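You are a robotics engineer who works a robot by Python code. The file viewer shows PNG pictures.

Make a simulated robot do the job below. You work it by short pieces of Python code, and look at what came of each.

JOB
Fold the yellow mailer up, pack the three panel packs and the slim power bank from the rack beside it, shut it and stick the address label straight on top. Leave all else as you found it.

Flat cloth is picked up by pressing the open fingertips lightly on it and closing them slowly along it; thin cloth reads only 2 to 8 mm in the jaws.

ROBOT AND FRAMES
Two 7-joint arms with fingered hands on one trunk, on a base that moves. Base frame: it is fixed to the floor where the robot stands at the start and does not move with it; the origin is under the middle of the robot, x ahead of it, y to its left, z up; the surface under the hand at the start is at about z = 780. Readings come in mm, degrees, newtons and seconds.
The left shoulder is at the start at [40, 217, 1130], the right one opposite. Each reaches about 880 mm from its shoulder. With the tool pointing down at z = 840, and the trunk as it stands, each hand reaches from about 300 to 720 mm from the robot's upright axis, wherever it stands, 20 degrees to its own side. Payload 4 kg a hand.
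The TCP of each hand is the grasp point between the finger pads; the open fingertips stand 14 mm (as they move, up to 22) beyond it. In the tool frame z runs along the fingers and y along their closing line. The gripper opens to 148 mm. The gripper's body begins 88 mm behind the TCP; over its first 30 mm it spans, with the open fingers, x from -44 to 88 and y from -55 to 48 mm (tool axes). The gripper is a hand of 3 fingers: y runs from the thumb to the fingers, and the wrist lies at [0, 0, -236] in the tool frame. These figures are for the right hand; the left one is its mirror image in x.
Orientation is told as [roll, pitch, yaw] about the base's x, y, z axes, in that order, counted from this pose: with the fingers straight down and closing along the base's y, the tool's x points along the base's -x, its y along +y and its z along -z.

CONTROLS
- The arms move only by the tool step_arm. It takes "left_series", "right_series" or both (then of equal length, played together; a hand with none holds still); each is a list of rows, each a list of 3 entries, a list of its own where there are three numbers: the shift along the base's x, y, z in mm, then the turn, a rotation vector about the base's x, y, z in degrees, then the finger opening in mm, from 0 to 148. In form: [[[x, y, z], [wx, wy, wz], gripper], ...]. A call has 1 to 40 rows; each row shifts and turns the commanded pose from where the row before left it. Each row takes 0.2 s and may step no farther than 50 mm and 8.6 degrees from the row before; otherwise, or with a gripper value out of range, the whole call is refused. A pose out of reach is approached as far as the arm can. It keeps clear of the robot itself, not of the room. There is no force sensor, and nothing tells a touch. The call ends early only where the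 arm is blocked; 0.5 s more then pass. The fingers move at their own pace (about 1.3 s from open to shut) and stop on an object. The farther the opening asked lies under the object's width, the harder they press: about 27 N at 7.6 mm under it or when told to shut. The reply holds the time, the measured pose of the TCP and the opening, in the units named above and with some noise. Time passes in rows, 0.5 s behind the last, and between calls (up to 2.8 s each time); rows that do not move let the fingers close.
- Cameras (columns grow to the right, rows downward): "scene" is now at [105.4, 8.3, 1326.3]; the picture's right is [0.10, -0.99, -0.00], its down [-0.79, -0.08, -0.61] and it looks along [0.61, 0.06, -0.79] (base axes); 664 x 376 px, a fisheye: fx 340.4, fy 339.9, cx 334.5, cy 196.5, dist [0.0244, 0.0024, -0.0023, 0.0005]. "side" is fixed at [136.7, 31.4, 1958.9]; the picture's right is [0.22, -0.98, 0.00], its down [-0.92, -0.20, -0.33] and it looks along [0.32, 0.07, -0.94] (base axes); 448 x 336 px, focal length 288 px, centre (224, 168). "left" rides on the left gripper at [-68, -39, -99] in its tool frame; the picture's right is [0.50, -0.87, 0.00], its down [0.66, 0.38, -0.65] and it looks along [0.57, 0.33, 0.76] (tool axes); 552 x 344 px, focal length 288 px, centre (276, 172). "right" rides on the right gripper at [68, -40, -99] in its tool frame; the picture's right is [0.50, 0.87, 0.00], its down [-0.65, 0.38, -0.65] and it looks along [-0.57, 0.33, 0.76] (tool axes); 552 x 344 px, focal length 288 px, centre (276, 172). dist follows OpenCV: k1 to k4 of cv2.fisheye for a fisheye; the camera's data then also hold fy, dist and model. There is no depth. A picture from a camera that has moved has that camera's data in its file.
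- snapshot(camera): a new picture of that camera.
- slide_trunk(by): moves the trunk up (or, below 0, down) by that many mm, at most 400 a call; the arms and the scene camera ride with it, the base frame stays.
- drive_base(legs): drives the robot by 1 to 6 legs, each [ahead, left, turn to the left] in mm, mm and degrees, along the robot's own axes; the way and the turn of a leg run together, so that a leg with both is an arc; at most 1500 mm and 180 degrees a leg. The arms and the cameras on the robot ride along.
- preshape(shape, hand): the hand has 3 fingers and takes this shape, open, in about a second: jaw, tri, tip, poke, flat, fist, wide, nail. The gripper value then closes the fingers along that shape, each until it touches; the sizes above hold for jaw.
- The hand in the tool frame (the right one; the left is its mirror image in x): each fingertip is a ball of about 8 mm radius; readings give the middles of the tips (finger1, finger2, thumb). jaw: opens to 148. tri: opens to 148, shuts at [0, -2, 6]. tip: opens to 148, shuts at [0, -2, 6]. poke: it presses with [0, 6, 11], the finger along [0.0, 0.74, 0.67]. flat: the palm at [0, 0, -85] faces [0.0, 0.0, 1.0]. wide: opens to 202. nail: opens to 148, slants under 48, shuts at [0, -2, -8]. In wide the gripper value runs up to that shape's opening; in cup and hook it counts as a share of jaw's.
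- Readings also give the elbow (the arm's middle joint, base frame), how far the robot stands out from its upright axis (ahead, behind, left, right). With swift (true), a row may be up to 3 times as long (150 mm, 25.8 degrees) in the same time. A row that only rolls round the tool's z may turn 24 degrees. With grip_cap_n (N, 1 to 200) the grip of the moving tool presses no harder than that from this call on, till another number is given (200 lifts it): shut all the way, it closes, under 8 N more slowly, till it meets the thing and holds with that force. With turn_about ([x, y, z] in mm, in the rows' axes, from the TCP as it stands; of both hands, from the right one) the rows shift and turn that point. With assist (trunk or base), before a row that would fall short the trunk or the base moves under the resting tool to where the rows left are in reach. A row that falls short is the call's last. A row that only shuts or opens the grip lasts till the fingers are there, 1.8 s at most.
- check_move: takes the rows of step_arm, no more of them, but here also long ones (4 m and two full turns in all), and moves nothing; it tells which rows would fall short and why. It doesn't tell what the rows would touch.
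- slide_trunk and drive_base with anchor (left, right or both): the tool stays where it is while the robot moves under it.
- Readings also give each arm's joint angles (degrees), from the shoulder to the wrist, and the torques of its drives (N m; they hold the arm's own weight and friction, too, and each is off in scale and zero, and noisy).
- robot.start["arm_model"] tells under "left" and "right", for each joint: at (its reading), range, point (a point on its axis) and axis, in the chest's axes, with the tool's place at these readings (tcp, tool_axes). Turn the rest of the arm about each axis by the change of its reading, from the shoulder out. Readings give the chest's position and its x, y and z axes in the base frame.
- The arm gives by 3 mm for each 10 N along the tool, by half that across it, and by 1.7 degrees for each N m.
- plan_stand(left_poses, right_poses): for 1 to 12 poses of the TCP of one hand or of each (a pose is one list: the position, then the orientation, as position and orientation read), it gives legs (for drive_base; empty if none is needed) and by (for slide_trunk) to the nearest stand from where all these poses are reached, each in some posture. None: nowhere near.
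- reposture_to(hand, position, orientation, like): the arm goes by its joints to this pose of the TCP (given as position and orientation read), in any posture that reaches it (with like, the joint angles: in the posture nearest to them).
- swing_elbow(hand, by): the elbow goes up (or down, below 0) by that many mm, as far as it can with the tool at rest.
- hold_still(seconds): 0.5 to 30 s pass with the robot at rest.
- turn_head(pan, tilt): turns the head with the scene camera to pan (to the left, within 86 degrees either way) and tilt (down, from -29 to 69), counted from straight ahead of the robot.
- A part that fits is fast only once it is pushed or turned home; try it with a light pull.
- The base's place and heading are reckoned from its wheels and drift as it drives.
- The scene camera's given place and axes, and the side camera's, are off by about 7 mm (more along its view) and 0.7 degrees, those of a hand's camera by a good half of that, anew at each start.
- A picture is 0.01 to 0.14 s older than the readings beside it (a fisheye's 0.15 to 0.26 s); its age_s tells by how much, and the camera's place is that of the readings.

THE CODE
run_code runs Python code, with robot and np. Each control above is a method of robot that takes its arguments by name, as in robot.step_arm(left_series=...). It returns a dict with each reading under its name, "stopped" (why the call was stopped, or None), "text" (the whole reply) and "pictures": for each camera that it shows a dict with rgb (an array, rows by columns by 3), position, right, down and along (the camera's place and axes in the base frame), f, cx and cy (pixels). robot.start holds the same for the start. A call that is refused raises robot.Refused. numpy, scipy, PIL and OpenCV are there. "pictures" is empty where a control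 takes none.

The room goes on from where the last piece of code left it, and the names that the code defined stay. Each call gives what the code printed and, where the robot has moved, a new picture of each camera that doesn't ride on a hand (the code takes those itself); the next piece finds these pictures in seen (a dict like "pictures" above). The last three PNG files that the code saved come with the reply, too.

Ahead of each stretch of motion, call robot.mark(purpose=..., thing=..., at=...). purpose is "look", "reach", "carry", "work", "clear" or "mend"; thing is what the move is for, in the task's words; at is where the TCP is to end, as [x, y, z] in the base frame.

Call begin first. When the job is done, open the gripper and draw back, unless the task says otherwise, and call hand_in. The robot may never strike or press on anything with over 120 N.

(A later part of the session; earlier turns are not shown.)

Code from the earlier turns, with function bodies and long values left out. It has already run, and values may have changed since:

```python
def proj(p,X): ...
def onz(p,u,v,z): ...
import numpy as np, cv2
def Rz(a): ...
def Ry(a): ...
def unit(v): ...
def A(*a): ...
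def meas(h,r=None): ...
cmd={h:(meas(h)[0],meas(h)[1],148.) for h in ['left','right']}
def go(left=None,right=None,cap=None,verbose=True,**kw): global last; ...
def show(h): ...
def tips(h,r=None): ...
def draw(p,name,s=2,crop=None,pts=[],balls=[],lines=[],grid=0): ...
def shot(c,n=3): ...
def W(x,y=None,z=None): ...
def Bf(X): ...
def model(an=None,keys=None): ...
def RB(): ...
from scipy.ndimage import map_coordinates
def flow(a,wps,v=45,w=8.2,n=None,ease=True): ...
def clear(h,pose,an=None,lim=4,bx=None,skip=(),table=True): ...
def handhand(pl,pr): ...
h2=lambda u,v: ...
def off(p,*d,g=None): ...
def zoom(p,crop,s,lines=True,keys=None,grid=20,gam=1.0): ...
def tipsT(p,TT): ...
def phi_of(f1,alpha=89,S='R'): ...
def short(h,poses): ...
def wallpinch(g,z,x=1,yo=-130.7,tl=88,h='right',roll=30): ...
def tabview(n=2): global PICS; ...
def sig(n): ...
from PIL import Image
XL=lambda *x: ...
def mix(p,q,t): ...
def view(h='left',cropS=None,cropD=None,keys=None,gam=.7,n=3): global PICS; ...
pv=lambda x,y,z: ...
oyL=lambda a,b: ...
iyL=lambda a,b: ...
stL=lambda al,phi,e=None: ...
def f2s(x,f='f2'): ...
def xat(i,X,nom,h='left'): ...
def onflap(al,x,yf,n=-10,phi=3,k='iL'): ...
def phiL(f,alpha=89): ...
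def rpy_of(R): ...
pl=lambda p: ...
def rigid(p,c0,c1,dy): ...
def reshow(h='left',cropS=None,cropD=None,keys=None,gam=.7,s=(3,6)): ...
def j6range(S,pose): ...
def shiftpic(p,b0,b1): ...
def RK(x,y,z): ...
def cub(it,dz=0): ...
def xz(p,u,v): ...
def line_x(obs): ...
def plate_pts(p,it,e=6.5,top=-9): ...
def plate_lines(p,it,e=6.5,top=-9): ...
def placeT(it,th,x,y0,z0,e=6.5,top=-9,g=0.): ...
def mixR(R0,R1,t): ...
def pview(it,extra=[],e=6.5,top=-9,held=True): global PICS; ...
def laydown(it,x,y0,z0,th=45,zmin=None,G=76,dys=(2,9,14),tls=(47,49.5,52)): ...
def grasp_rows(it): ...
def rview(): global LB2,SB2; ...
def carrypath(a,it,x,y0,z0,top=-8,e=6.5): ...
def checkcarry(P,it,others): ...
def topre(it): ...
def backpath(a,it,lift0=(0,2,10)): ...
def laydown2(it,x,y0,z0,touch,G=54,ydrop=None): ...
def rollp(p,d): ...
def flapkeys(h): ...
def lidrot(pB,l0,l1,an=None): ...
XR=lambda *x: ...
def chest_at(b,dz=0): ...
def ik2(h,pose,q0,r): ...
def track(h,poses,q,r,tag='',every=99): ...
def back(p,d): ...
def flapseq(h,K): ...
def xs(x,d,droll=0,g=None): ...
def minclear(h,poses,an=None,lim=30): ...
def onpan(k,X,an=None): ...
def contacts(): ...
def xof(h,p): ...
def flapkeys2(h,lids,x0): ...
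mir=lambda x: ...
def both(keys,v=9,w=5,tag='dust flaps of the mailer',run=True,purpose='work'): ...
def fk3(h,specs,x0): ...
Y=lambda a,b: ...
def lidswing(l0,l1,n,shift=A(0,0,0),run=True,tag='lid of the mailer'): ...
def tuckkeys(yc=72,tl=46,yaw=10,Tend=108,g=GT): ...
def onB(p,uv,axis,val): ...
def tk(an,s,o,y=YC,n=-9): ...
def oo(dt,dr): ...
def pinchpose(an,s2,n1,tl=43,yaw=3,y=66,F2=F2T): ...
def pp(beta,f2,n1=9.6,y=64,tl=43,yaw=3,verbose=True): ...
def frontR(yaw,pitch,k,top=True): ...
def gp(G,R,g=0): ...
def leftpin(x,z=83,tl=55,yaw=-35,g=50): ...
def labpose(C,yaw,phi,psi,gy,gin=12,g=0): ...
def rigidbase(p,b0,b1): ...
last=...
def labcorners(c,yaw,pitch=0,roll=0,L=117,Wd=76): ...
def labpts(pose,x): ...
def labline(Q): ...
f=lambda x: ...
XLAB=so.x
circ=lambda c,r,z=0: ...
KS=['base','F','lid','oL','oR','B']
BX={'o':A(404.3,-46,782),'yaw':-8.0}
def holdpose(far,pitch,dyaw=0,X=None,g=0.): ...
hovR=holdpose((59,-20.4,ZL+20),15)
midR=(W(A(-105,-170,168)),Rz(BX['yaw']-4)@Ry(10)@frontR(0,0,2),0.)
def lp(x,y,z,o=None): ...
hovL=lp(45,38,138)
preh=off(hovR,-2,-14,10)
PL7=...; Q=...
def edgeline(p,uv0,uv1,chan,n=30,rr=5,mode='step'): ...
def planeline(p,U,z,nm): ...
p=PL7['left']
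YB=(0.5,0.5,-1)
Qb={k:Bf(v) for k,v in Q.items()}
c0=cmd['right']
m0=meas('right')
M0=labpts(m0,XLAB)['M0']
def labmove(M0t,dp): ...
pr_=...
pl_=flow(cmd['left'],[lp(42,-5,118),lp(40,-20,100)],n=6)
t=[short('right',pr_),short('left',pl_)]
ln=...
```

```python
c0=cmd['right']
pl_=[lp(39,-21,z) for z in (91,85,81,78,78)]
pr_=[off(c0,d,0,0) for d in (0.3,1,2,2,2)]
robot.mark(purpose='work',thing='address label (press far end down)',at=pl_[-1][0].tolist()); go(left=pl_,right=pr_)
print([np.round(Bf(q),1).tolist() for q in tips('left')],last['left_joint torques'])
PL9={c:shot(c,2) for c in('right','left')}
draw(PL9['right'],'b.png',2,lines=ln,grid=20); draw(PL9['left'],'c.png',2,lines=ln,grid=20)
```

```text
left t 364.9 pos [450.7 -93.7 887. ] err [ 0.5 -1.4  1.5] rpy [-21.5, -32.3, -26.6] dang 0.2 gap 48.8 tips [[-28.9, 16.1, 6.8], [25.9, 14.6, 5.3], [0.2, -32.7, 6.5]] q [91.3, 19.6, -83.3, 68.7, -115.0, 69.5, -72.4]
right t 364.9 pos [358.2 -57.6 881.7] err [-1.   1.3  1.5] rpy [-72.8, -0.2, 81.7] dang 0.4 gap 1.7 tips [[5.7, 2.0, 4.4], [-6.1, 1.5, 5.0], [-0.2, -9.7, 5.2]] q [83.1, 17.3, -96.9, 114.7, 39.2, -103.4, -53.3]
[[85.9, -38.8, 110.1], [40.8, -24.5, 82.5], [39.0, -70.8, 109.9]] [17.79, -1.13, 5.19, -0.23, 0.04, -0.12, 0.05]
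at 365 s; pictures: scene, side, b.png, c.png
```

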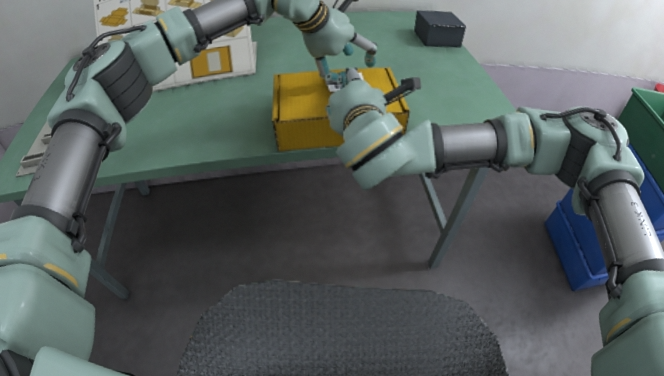

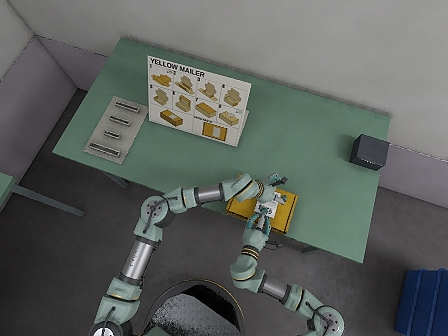

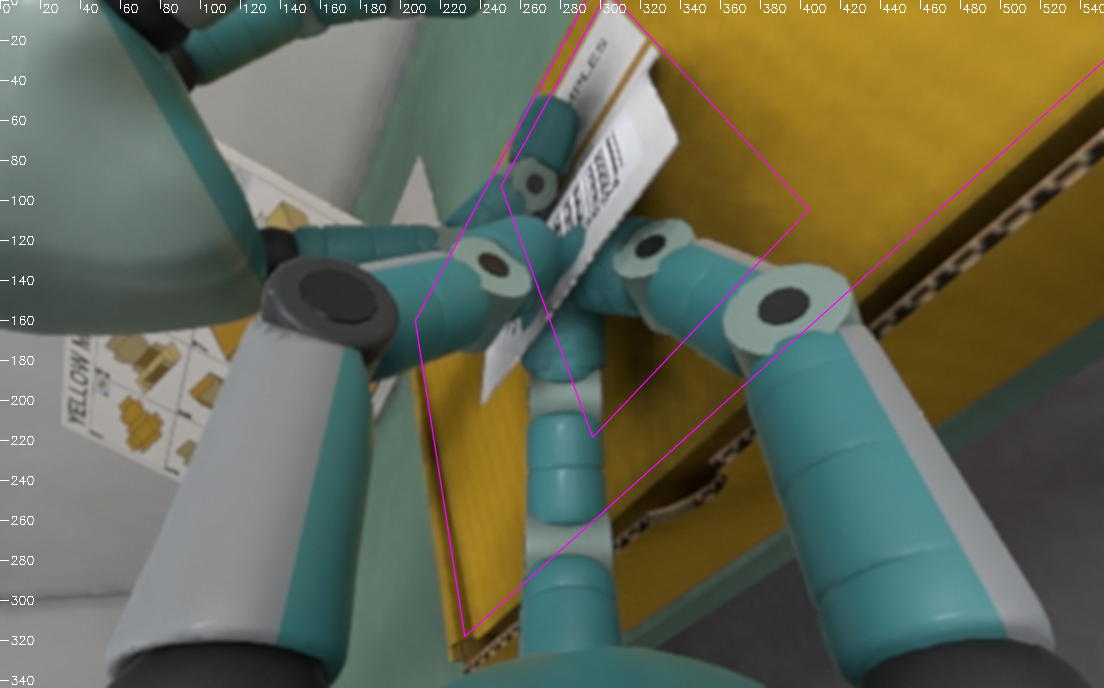

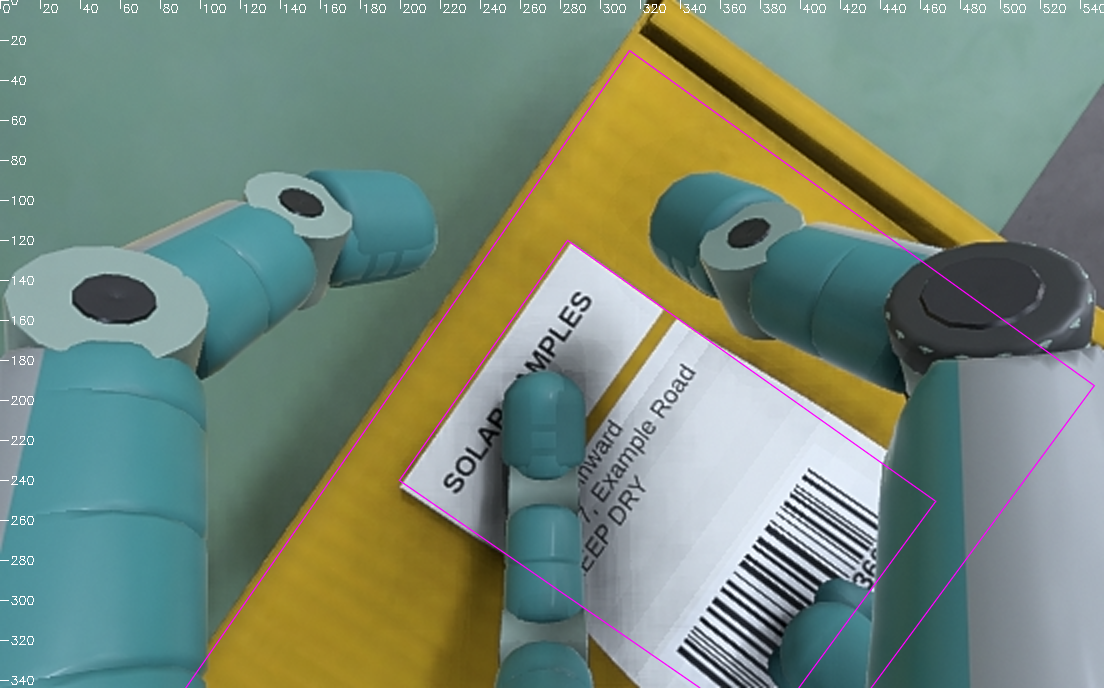

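```python
c0=cmd['right']; ax=c0[1][:,2]
pr_=[(c0[0],c0[1],12.)]+[(c0[0]-d*ax+A(0,0,z),c0[1],12.) for d,z in ((6,1),(14,1),(24,1),(40,3))]
wait=(W(A(-150,-150,150)),Rz(BX['yaw']-4)@Ry(12)@frontR(0,0,2),40.)
pr2=flow(pr_[-1],[(c0[0]-70*ax+RB()@A(0,-15,8),c0[1],22.),wait],v=30)
t=short('right',pr_+pr2); print(len(pr_+pr2),t); track('right',pr_+pr2,last['right_joint angles'],last,every=4)
if t.startswith('every'):
    robot.mark(purpose='clear',thing='address label',at=pr_[-1][0].tolist()); go(right=pr_)
    PL9={c:shot(c,2) for c in('right','left')}
    draw(PL9['right'],'b.png',2,lines=ln,grid=20); draw(PL9['left'],'c.png',2,lines=ln,grid=20)
    print([np.round(Bf(q),1).tolist() for q in tips('left')],last['left_joint torques'])
```

```text
11 every row is in reach
  right  3 [83, 18, -96, 119, 42, -108, -52] err 0 step 3 elb [46, -292, 982]
  right  7 [82, 26, -92, 137, 51, -127, -44] err 0 step 6 elb [12, -335, 980]
  right  10 [89, 40, -101, 142, 40, -114, -45] err 4 step 7 elb [-50, -395, 1018]
right t 367.1 pos [320.8 -52.7 896.4] err [-0.6  0.5  1.3] rpy [-72.8, -0.3, 81.7] dang 0.5 gap 12.8 tips [[12.1, 7.0, 6.0], [-11.7, 6.5, 6.1], [0.4, -14.3, 5.3]] q [82.0, 18.2, -94.1, 123.4, 45.0, -114.7, -49.5]
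[[84.6, -38.0, 112.3], [38.6, -21.9, 80.8], [37.6, -70.0, 112.0]] [16.0, 0.63, 3.87, -0.41, -0.12, 0.42, 0.06]
at 367 s; pictures: scene, side, b.png, c.png
```

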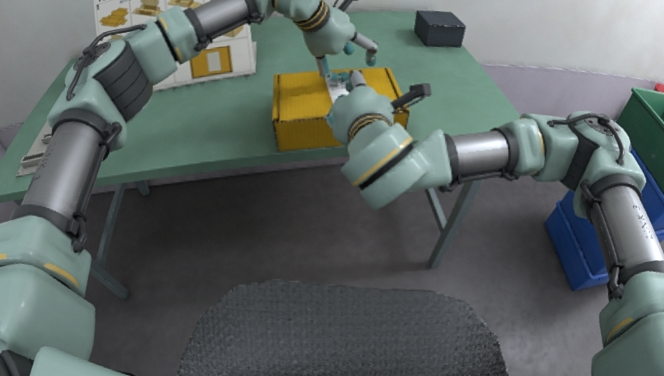

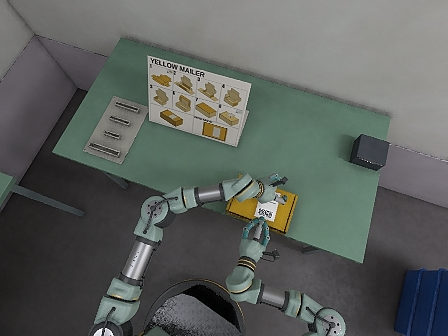

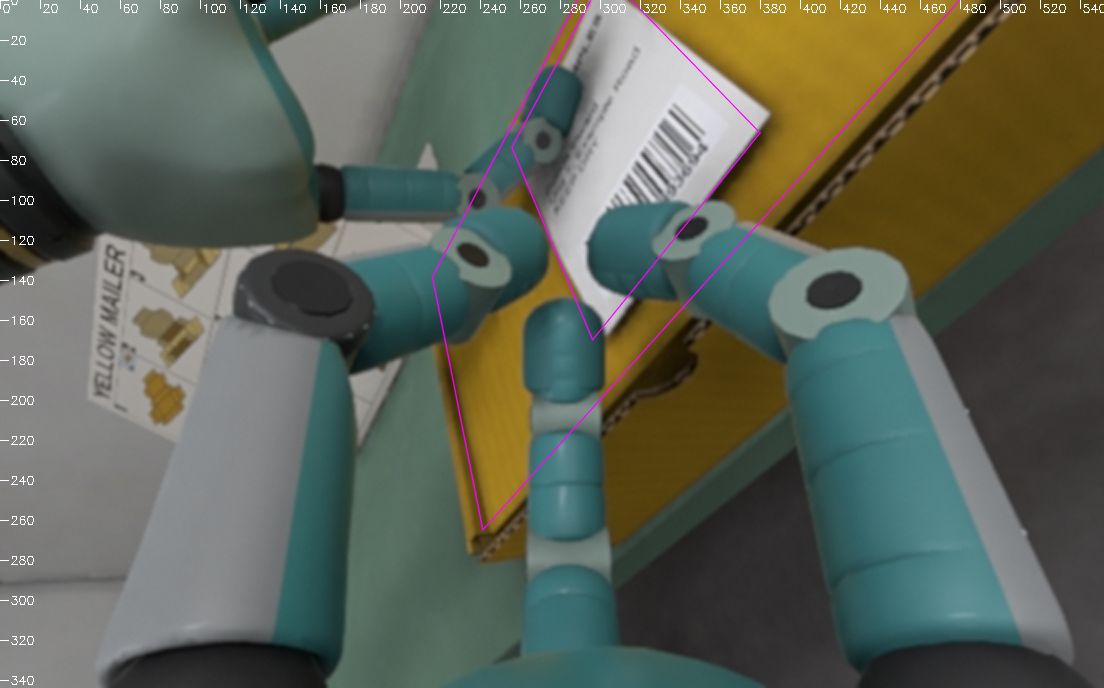

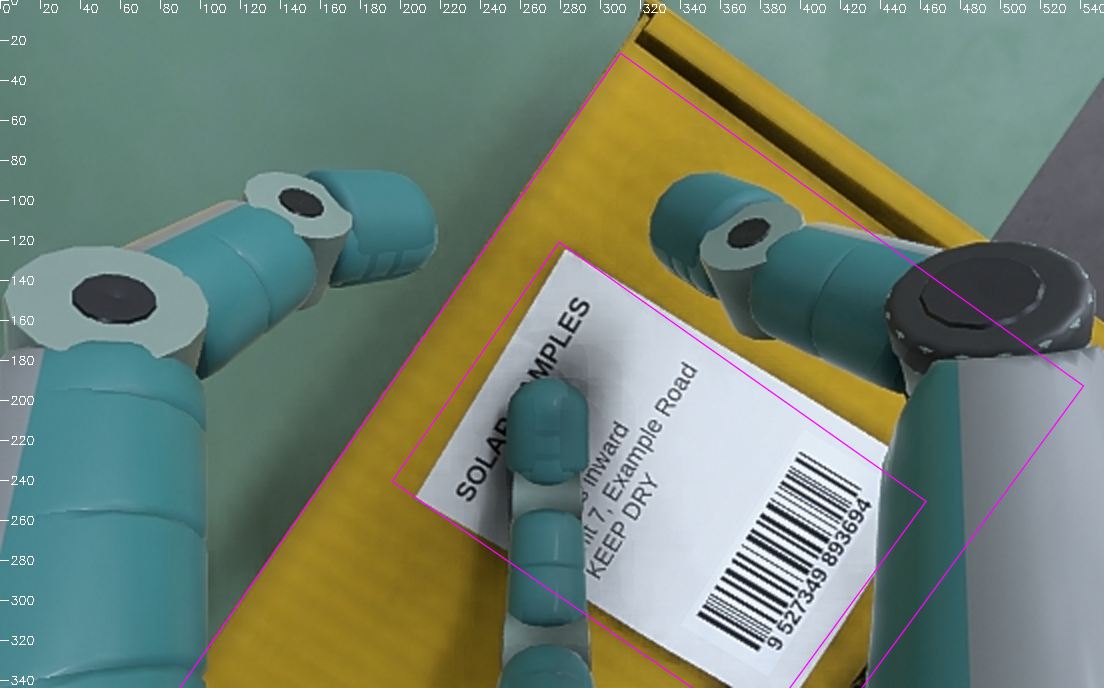

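```python
PL9={c:shot(c,4) for c in('right','left')}
p=PL9['left']
planeline(p,edgeline(p,(100,328),(300,40),YB),75,'lid back edge')
planeline(p,edgeline(p,(212,242),(279,130),(0,0,1)),75.5,'label far edge')
planeline(p,edgeline(p,(288,128),(435,217),(0,0,1)),75.5,'label right edge')
planeline(p,edgeline(p,(288,128),(325,150),(0,0,1)),75.5,' right, far part')
planeline(p,edgeline(p,(335,156),(380,183),(0,0,1)),75.5,' right, mid part')
planeline(p,edgeline(p,(390,190),(435,217),(0,0,1)),75.5,' right, near part')
planeline(p,edgeline(p,(213,251),(246,271),(0,0,1)),75.5,'left, far part')
planeline(p,edgeline(p,(298,307),(350,340),(0,0,1)),75.5,'left, near part')
planeline(p,edgeline(p,(433,299),(406,339),(0,0,1)),75.5,'near edge')
Image.fromarray(zoom(p,(190,100,460,344),4,False,gam=1)).save('a.png')
Image.fromarray(zoom(PL9['right'],(240,0,420,180),6,False,gam=1)).save('b.png')
show('left'); print(last['left_joint torques'])
```

```text
lid back edge mid [76.1 -9.  75. ] angle 0.30 rms 0.28 ends [74.2 84.2] [  76.4 -100.2]
label far edge mid [ 56.1 -22.3  75.5] angle 3.81 rms 0.05 ends [53.8 11.9] [ 58.5 -56.2]
label right edge mid [ 10.5 -62.8  75.5] angle 3.78 rms 0.07 ends [ 55.4 -59.9] [-34.7 -65.7]
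 right, far part mid [ 44.2 -60.6  75.5] angle 3.54 rms 0.05 ends [ 55.4 -59.9] [ 33.  -61.4]
 right, mid part mid [ 13.2 -62.5  75.5] angle 3.76 rms 0.06 ends [ 27.  -61.7] [ -0.5 -63.5]
 right, near part mid [-20.8 -64.9  75.5] angle 3.61 rms 0.05 ends [ -6.9 -64. ] [-34.7 -65.7]
left, far part mid [40.4 15.2 75.5] angle 4.58 rms 0.05 ends [50.6 16.1] [30.3 14.4]
left, near part mid [-19.7  11.8  75.5] angle 2.84 rms 0.28 ends [-3.2 12.6] [-36.3  12.3]
near edge mid [-58.9 -17.2  75.5] angle 2.73 rms 0.08 ends [-58.3 -30.1] [-59.4  -4.3]
left t 367.1 pos [449.5 -92.7 889.1] err [-0.7 -0.4  3.6] rpy [-21.4, -32.5, -26.7] dang 0.3 gap 49.7 tips [[-28.9, 16.1, 6.8], [29.1, 16.8, 7.0], [0.2, -32.7, 6.5]] q [91.4, 19.4, -83.2, 68.5, -114.8, 69.5, -72.6]
[16.0, 0.63, 3.87, -0.41, -0.12, 0.42, 0.06]
at 367 s; pictures: a.png, b.png
```

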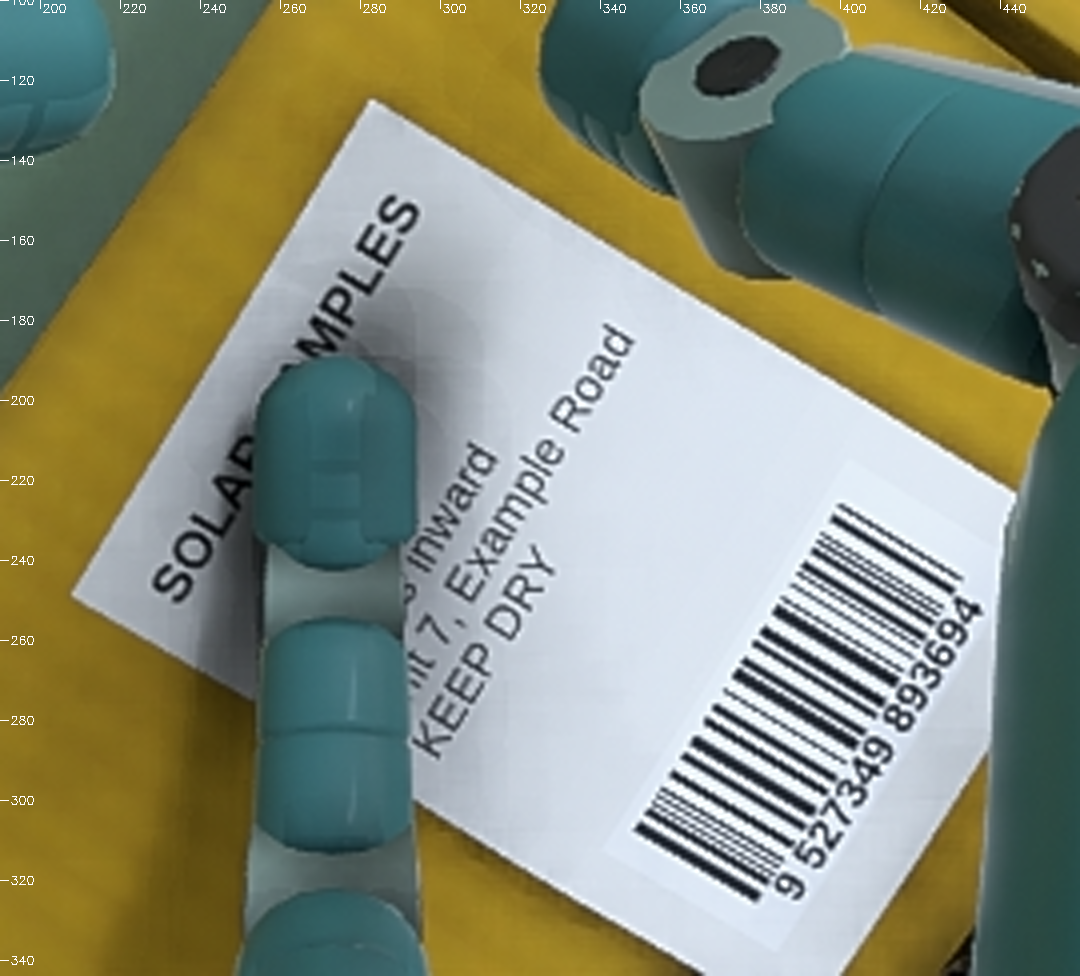

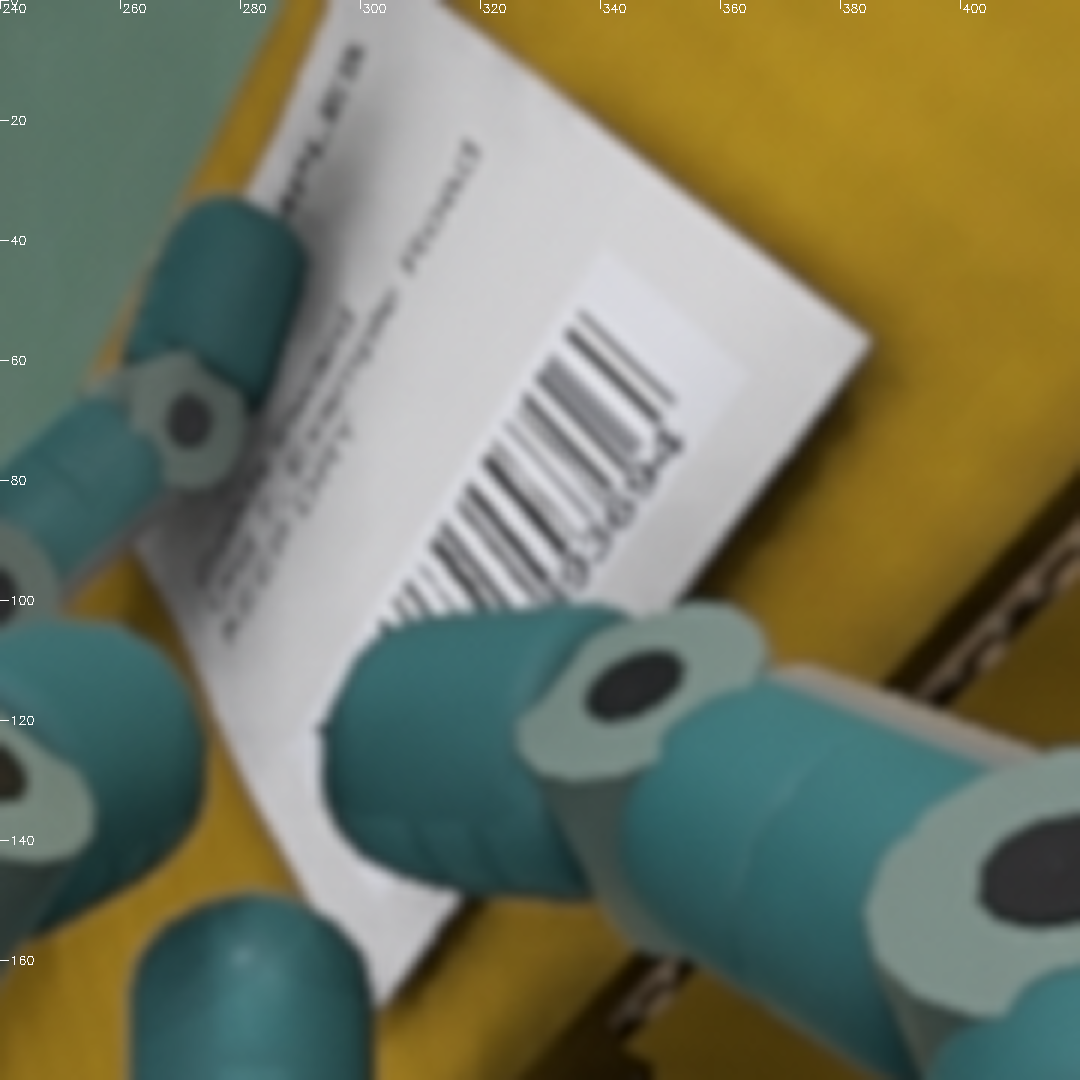

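```python
c0=cmd['right']; ax=c0[1][:,2]
wait=(W(A(-125,-230,165)),Rz(BX['yaw']-6)@Ry(14)@frontR(0,0,2),50.)
pr_=flow(c0,[(c0[0]-14*ax+RB()@A(0,-30,10),c0[1],22.),wait],v=34)
oN=(60,-30,90,50)
pl_=[lp(39,-21,83),lp(38,-22,91)]+flow(lp(38,-22,91),[lp(5,-48,104,(56,-32,90,50)),lp(-46,-80,96,oN)],v=22)
pl2=[lp(-48,-81,87,oN),lp(-48,-80,81.3,oN)]+[lp(-48,y,81.3,oN) for y in (-76,-72,-68.5)]
t=[short('right',pr_),short('left',pl_+pl2)]; n=min(len(pl_),len(pr_))
print(len(pr_),len(pl_),t,min(handhand(a,b)[2] for a,b in zip(pl_+pl2,pr_+[pr_[-1]]*20)),clear('left',pl2[-1],lim=12))
track('right',pr_,last['right_joint angles'],last); track('left',pl_+pl2,last['left_joint angles'],last)
```

```text
7 7 ['every row is in reach', 'every row is in reach'] 66 {'f2t-lid': -3, 'f2m-lid': 7}
  right  6 [88, 53, -94, 136, 36, -92, -63] err 0 step 7 elb [-125, -435, 1022]
  left  11 [95, 14, -87, 76, -116, 78, -67] err 0 step 3 elb [245, 248, 1064]
at 367 s; pictures: scene, side
```

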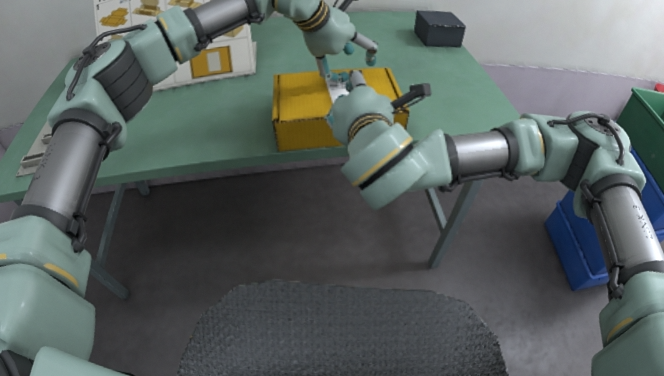

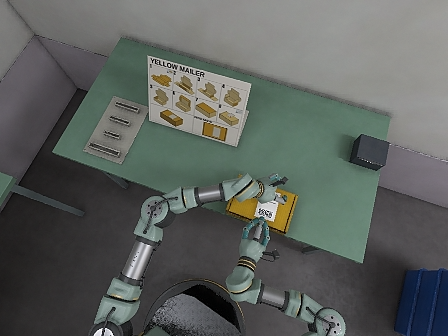

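```python
robot.mark(purpose='mend',thing='address label (square it)',at=pl_[-1][0].tolist()); go(left=pl_,right=pr_)
PA={c:shot(c,4) for c in('scene','left','right')}
draw(PA['left'],'a.png',2,lines=ln,grid=20)
draw(PA['scene'],'b.png',6,crop=(250,20,450,170),grid=10)
print([np.round(Bf(q),1).tolist() for q in tips('left')])
```

```text
left t 369.5 pos [ 357.6 -145.2  900.8] err [ 0.3 -2.4  0.7] rpy [-15.9, -25.7, -34.4] dang 0.2 gap 50.2 tips [[-28.9, 16.1, 6.8], [29.1, 16.8, 7.0], [0.2, -32.7, 6.5]] q [97.4, 11.9, -87.2, 73.8, -114.5, 79.3, -67.4]
right t 369.5 pos [ 247.1 -257.4  947.6] err [-1.4 -1.   0.6] rpy [-76.1, -0.2, 76.0] dang 0.2 gap 51.3 tips [[27.5, 16.0, 5.9], [-29.3, 16.1, 5.4], [0.0, -33.8, 5.8]] q [90.0, 53.7, -94.6, 137.6, 37.6, -93.1, -61.8]
[[1.2, -106.2, 121.5], [-45.2, -82.5, 96.0], [-48.4, -133.9, 121.2]]
at 370 s; pictures: scene, side, a.png, b.png
```

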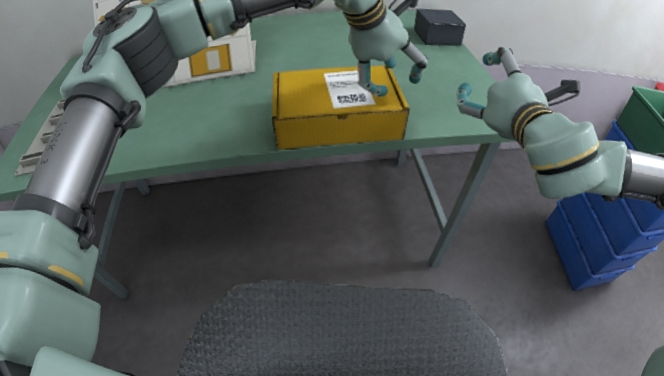

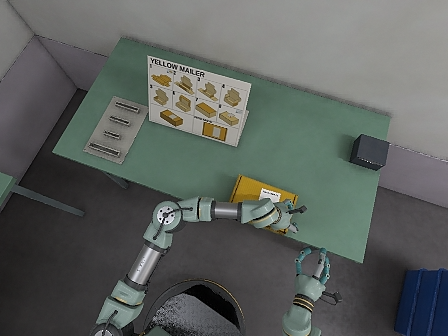

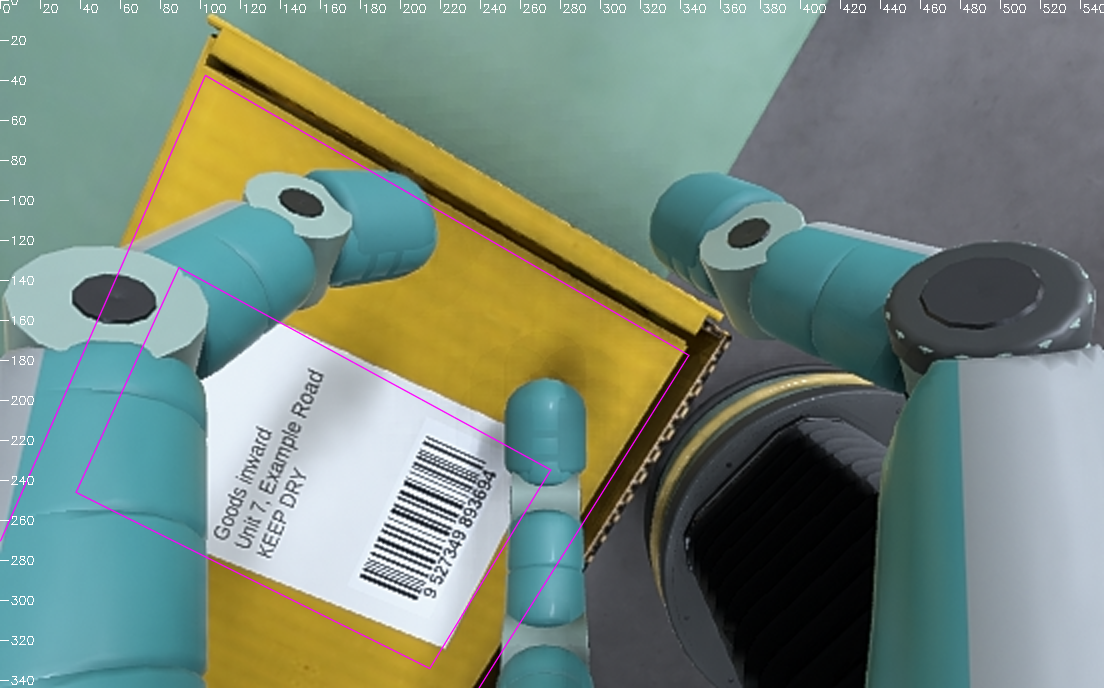

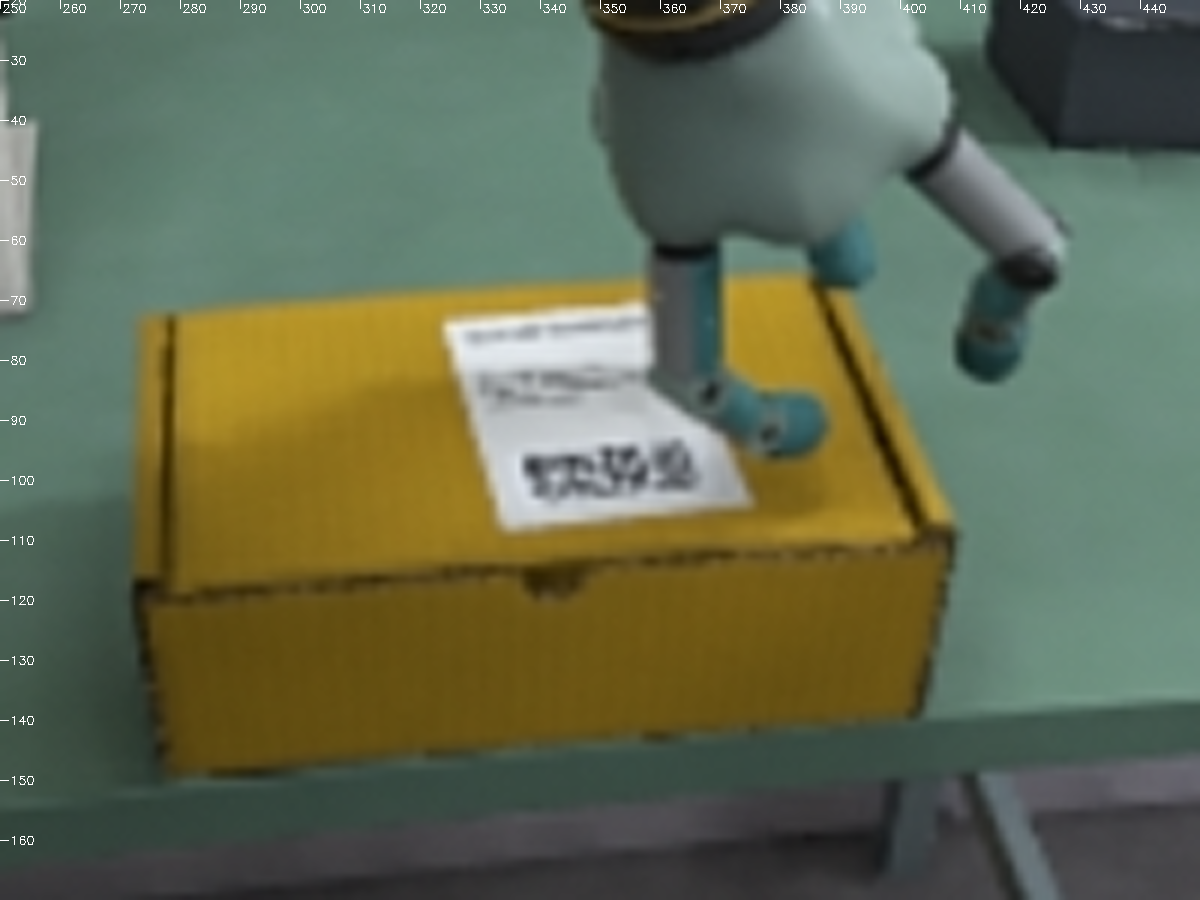

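```python
def autoline(p,a,b,z,chan,nm,rr=6,mode='step'):
    U=edgeline(p,proj(p,W(A(*a,z))),proj(p,W(A(*b,z))),chan,rr=rr,mode=mode); return planeline(p,U,z,nm)
p=PA['left']
autoline(p,(-25,-111.5),(-65,-111.5),75,(1,1,0),'lid right edge',rr=3)
autoline(p,(-73,-62),(-73,-105),74,(1,1,0),'lid front edge',rr=5)
autoline(p,(22,-62),(-38,-65.5),75.5,(0,0,1),'label right')
autoline(p,(28,14),(-52,10),75.5,(0,0,1),'label left')
autoline(p,(-59,8),(-57,-30),75.5,(0,0,1),'label near');
```

```text
lid right edge mid [ -44.8 -112.3   75. ] angle 0.35 rms 0.08 ends [ -25.  -112.2] [ -65.  -112.5]
lid front edge mid [-72.9 -83.8  74. ] angle -0.17 rms 0.06 ends [-72.8 -62. ] [ -73.1 -105. ]
label right mid [ -7.7 -63.3  75.5] angle 4.45 rms 0.11 ends [ 22.  -61.1] [-38.  -65.8]
label left mid [-11.5  11.4  75.5] angle 3.51 rms 1.18 ends [28.1 10.8] [-51.8   8.2]
label near mid [-57.2 -11.2  75.5] angle 3.03 rms 0.34 ends [-56.5   7.9] [-56.1 -30. ]
at 370 s; pictures: none, as the robot has not moved
```

```python
pl2=[lp(-48,-78,87,oN),lp(-48.5,-76,81.5,oN)]+[lp(-48.5,y,81.5,oN) for y in (-72,-68,-65)]
robot.mark(purpose='mend',thing='address label (square it)',at=pl2[-1][0].tolist()); go(left=pl2)
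PB={c:shot(c,4) for c in('left',)}; p=PB['left']
draw(p,'a.png',2,lines=ln,grid=20)
print([np.round(Bf(q),1).tolist() for q in tips('left')],last['left_joint torques'])
autoline(p,(-25,-111.5),(-65,-111.5),75,(1,1,0),'lid right edge',rr=3)
autoline(p,(15,-61),(-33,-63),75.5,(0,0,1),'label right',rr=8)
autoline(p,(10,14),(-50,12),75.5,(0,0,1),'label left',rr=9);
```

```text
left t 370.9 pos [ 358.5 -129.   885.7] err [ 1.6 -1.4  0.1] rpy [-16.0, -25.7, -34.4] dang 0.1 gap 50.2 tips [[-28.9, 16.1, 6.8], [29.1, 16.8, 7.0], [0.2, -32.7, 6.5]] q [96.1, 14.6, -87.6, 77.7, -115.6, 78.0, -65.6]
[[-0.2, -90.1, 106.3], [-46.6, -66.4, 80.8], [-49.8, -117.7, 106.1]] [18.96, 0.45, 7.63, -0.43, -0.11, -0.47, -0.07]
lid right edge mid [ -44.8 -112.4   75. ] angle -1.19 rms 0.21 ends [ -25.  -112.7] [ -65.  -111.5]
label right mid [ -8.7 -63.6  75.5] angle 4.24 rms 0.08 ends [ 15.  -61.7] [-32.9 -65.4]
label left mid [-19.6  11.3  75.5] angle 5.30 rms 0.09 ends [10.  14.2] [-49.7   8.3]
at 371 s; pictures: scene, side, a.png
```

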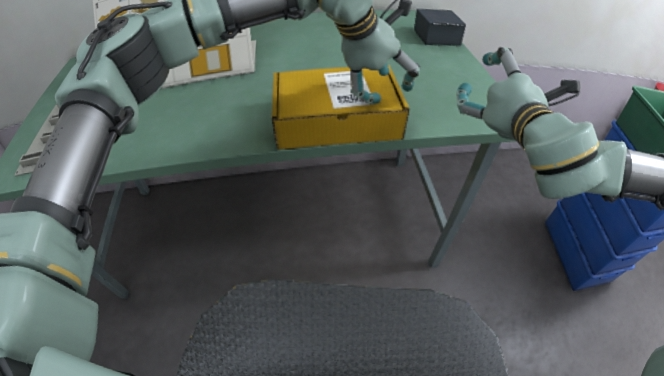

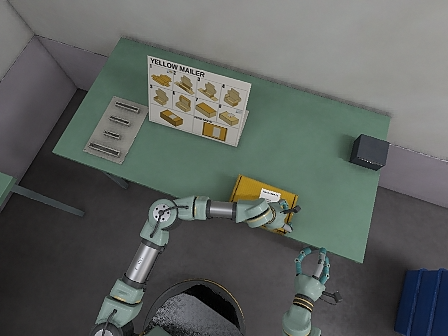

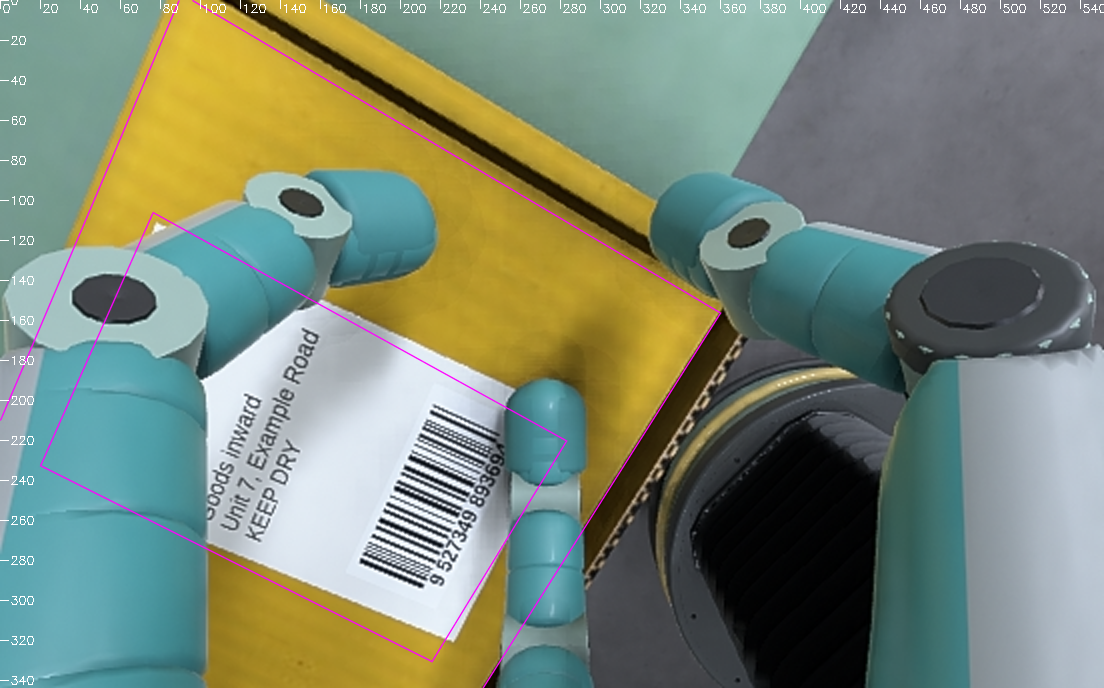

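```python
pl2=[lp(-49,-73,81.5,oN),lp(-49,-73,78.8,oN)]+[lp(-49,y,78.8,oN) for y in (-70,-67,-64)]
robot.mark(purpose='mend',thing='address label (square it)',at=pl2[-1][0].tolist()); go(left=pl2)
PB={c:shot(c,4) for c in('left',)}; p=PB['left']
draw(p,'a.png',2,lines=ln,grid=20)
print([np.round(Bf(q),1).tolist() for q in tips('left')],last['left_joint torques'])
autoline(p,(30,-112),(-40,-112),75,(1,1,0),'lid right edge',rr=3)
autoline(p,(10,-61),(-33,-63),75.5,(0,0,1),'label right',rr=8)
autoline(p,(10,14),(-50,12),75.5,(0,0,1),'label left',rr=9);
```

```text
left t 373.1 pos [ 356.6 -127.8  882.9] err [ 0.  -1.2 -0. ] rpy [-15.9, -25.6, -34.4] dang 0.2 gap 49.4 tips [[-28.9, 16.1, 6.8], [28.2, 15.6, 6.1], [0.2, -32.7, 6.5]] q [95.9, 15.0, -87.7, 78.2, -115.6, 77.8, -65.5]
[[-2.2, -89.1, 103.5], [-48.8, -66.3, 79.6], [-51.8, -116.8, 103.3]] [18.29, 1.26, 6.33, -1.14, -0.18, -0.12, -0.05]
lid right edge mid [  -4.5 -112.9   75. ] angle -0.00 rms 0.07 ends [  29.9 -112.9] [ -40. -113.]
label right mid [-11.2 -64.3  75.5] angle 4.28 rms 0.10 ends [ 10.  -62.7] [-32.8 -65.8]
label left mid [-19.5  10.3  75.5] angle 5.39 rms 0.09 ends [10.  13.3] [-49.6   7.4]
at 373 s; pictures: scene, side, a.png
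```

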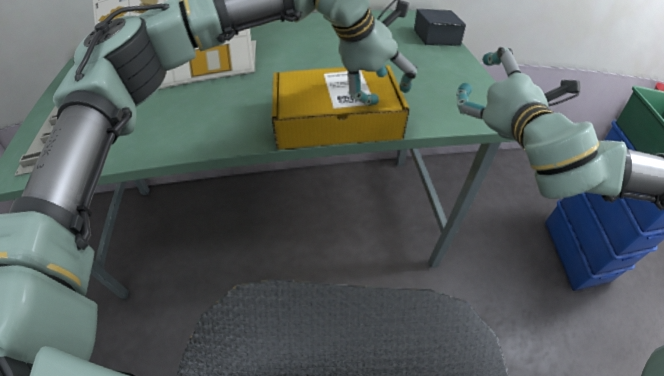

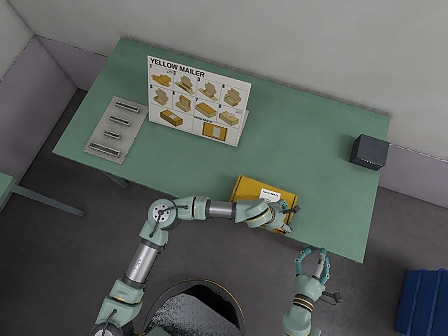

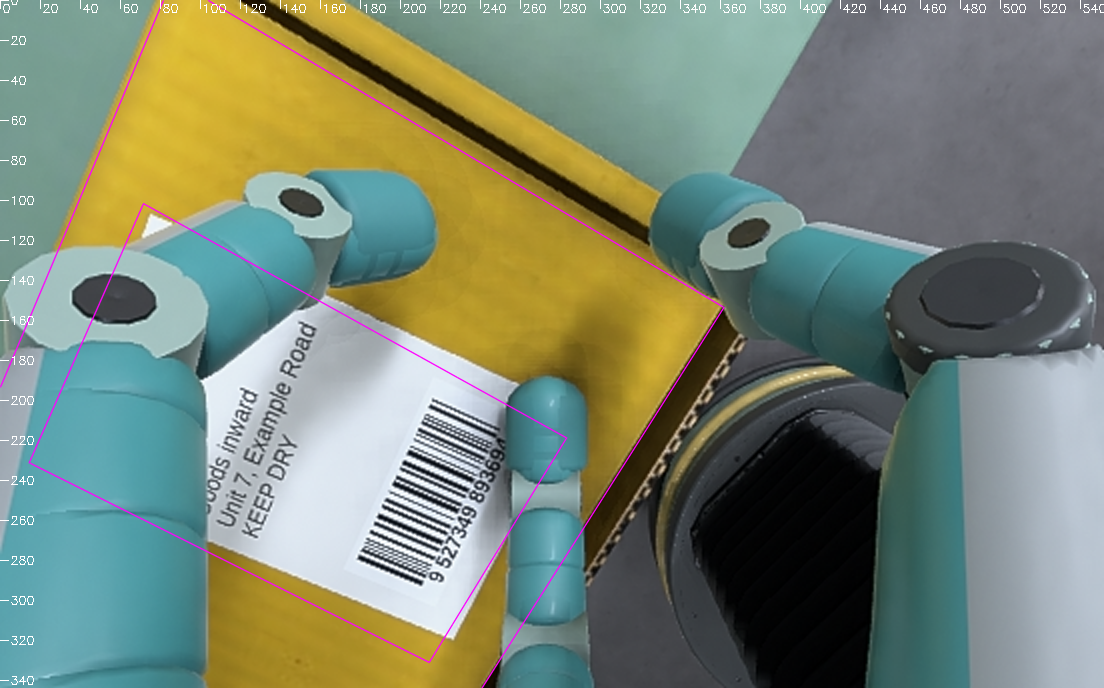

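```python
ps=shot('scene',4); pl=shot('left',4); pr=shot('right',4); pd=shot('side',4)
uv=proj(ps,W(A(0,-20,75))); print(uv)
c=(int(uv[0])-110,int(uv[1])-90,int(uv[0])+110,min(376,int(uv[1])+90))
draw(ps,'s.png',4,c)
draw(pl,'l.png',2)
draw(pr,'r.png',2)
show('left')
```

```text
[346.27880462  87.67499165]
Traceback (most recent call last):
  File "code274", line 4, in <module>
    draw(ps,'s.png',4,c)
    ~~~~^^^^^^^^^^^^^^^^
  File "code9", line 6, in draw
    im=cv2.resize(im,None,fx=s,fy=s,interpolation=cv2.INTER_CUBIC).copy()
       ~~~~~~~~~~^^^^^^^^^^^^^^^^^^^^^^^^^^^^^^^^^^^^^^^^^^^^^^^^^
cv2.error: OpenCV(4.12.0) /io/opencv/modules/imgproc/src/resize.cpp:4208: error: (-215:Assertion failed) !ssize.empty() in function 'resize'
at 373 s; pictures: none, as the robot has not moved
```

```python
c=(int(uv[0])-110,0,int(uv[0])+110,180)
draw(ps,'s.png',4,c)
draw(pl,'l.png',2)
draw(pr,'r.png',2)
show('left')
```

```text
left t 373.1 pos [ 356.6 -127.8  882.9] err [ 0.  -1.2 -0. ] rpy [-15.9, -25.6, -34.4] dang 0.2 gap 49.4 tips [[-28.9, 16.1, 6.8], [28.2, 15.6, 6.1], [0.2, -32.7, 6.5]] q [95.9, 15.0, -87.7, 78.2, -115.6, 77.8, -65.5]
at 373 s; pictures: s.png, l.png, r.png
```

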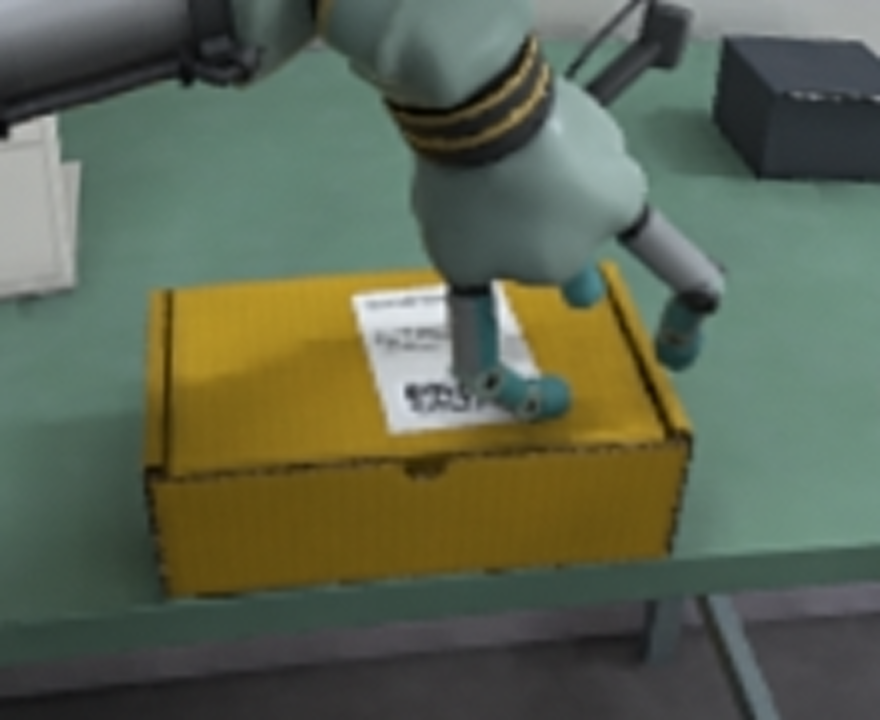

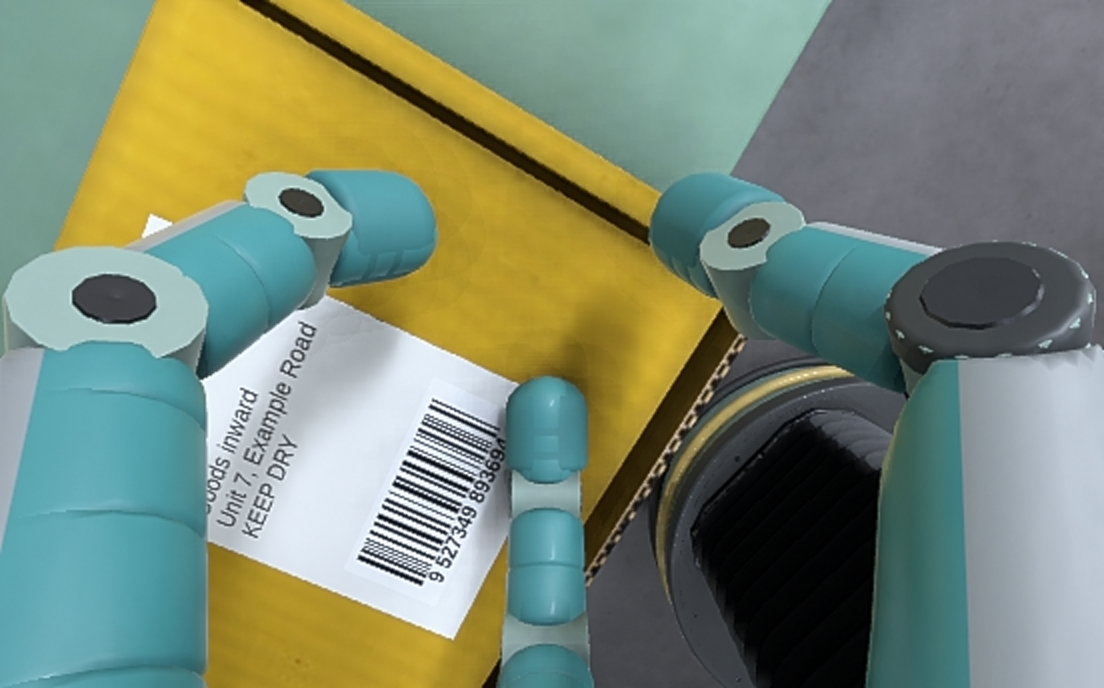

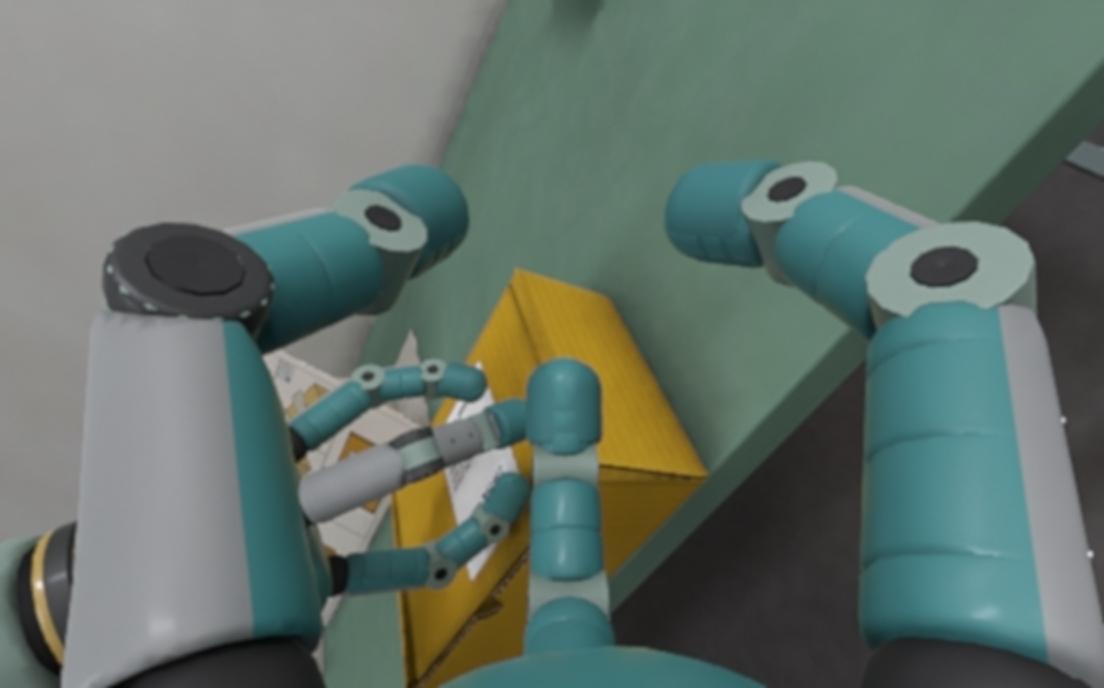

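```python
def lab_meas(p):
    a=autoline(p,(15,13),(-52,7.5),74.5,(0,0,1),'label left')
    return a
try: lab_meas(pl)
except Exception as e: print('err',e)
tp=lp(-49,-56,78.8,oN)
robot.mark(purpose='work',thing='address label',at=tp[0].round(0).tolist())
go(left=flow(cmd['left'],[tp],v=3))
print(Bf(tips('left')[1]))
pl2=shot('left',4)
try: lab_meas(pl2)
except Exception as e: print('err',e)
draw(pl2,'l.png',2)
```

```text
label left mid [-18.2  11.   74.5] angle 4.78 rms 0.46 ends [15.  13.3] [-52.1   8.1]
left t 374.3 pos [ 358.3 -119.1  884.1] err [ 0.6 -0.4  1.2] rpy [-15.9, -25.7, -34.4] dang 0.2 gap 49.7 tips [[-28.9, 16.1, 6.8], [28.1, 17.2, 6.2], [0.2, -32.7, 6.5]] q [96.0, 16.2, -87.8, 79.5, -115.6, 77.9, -65.4]
[-47.31204952 -56.29520135  80.29527742]
label left mid [-18.3  11.6  74.5] angle 5.25 rms 0.07 ends [14.9 14.6] [-52.1   8.4]
at 374 s; pictures: scene, side, l.png
```

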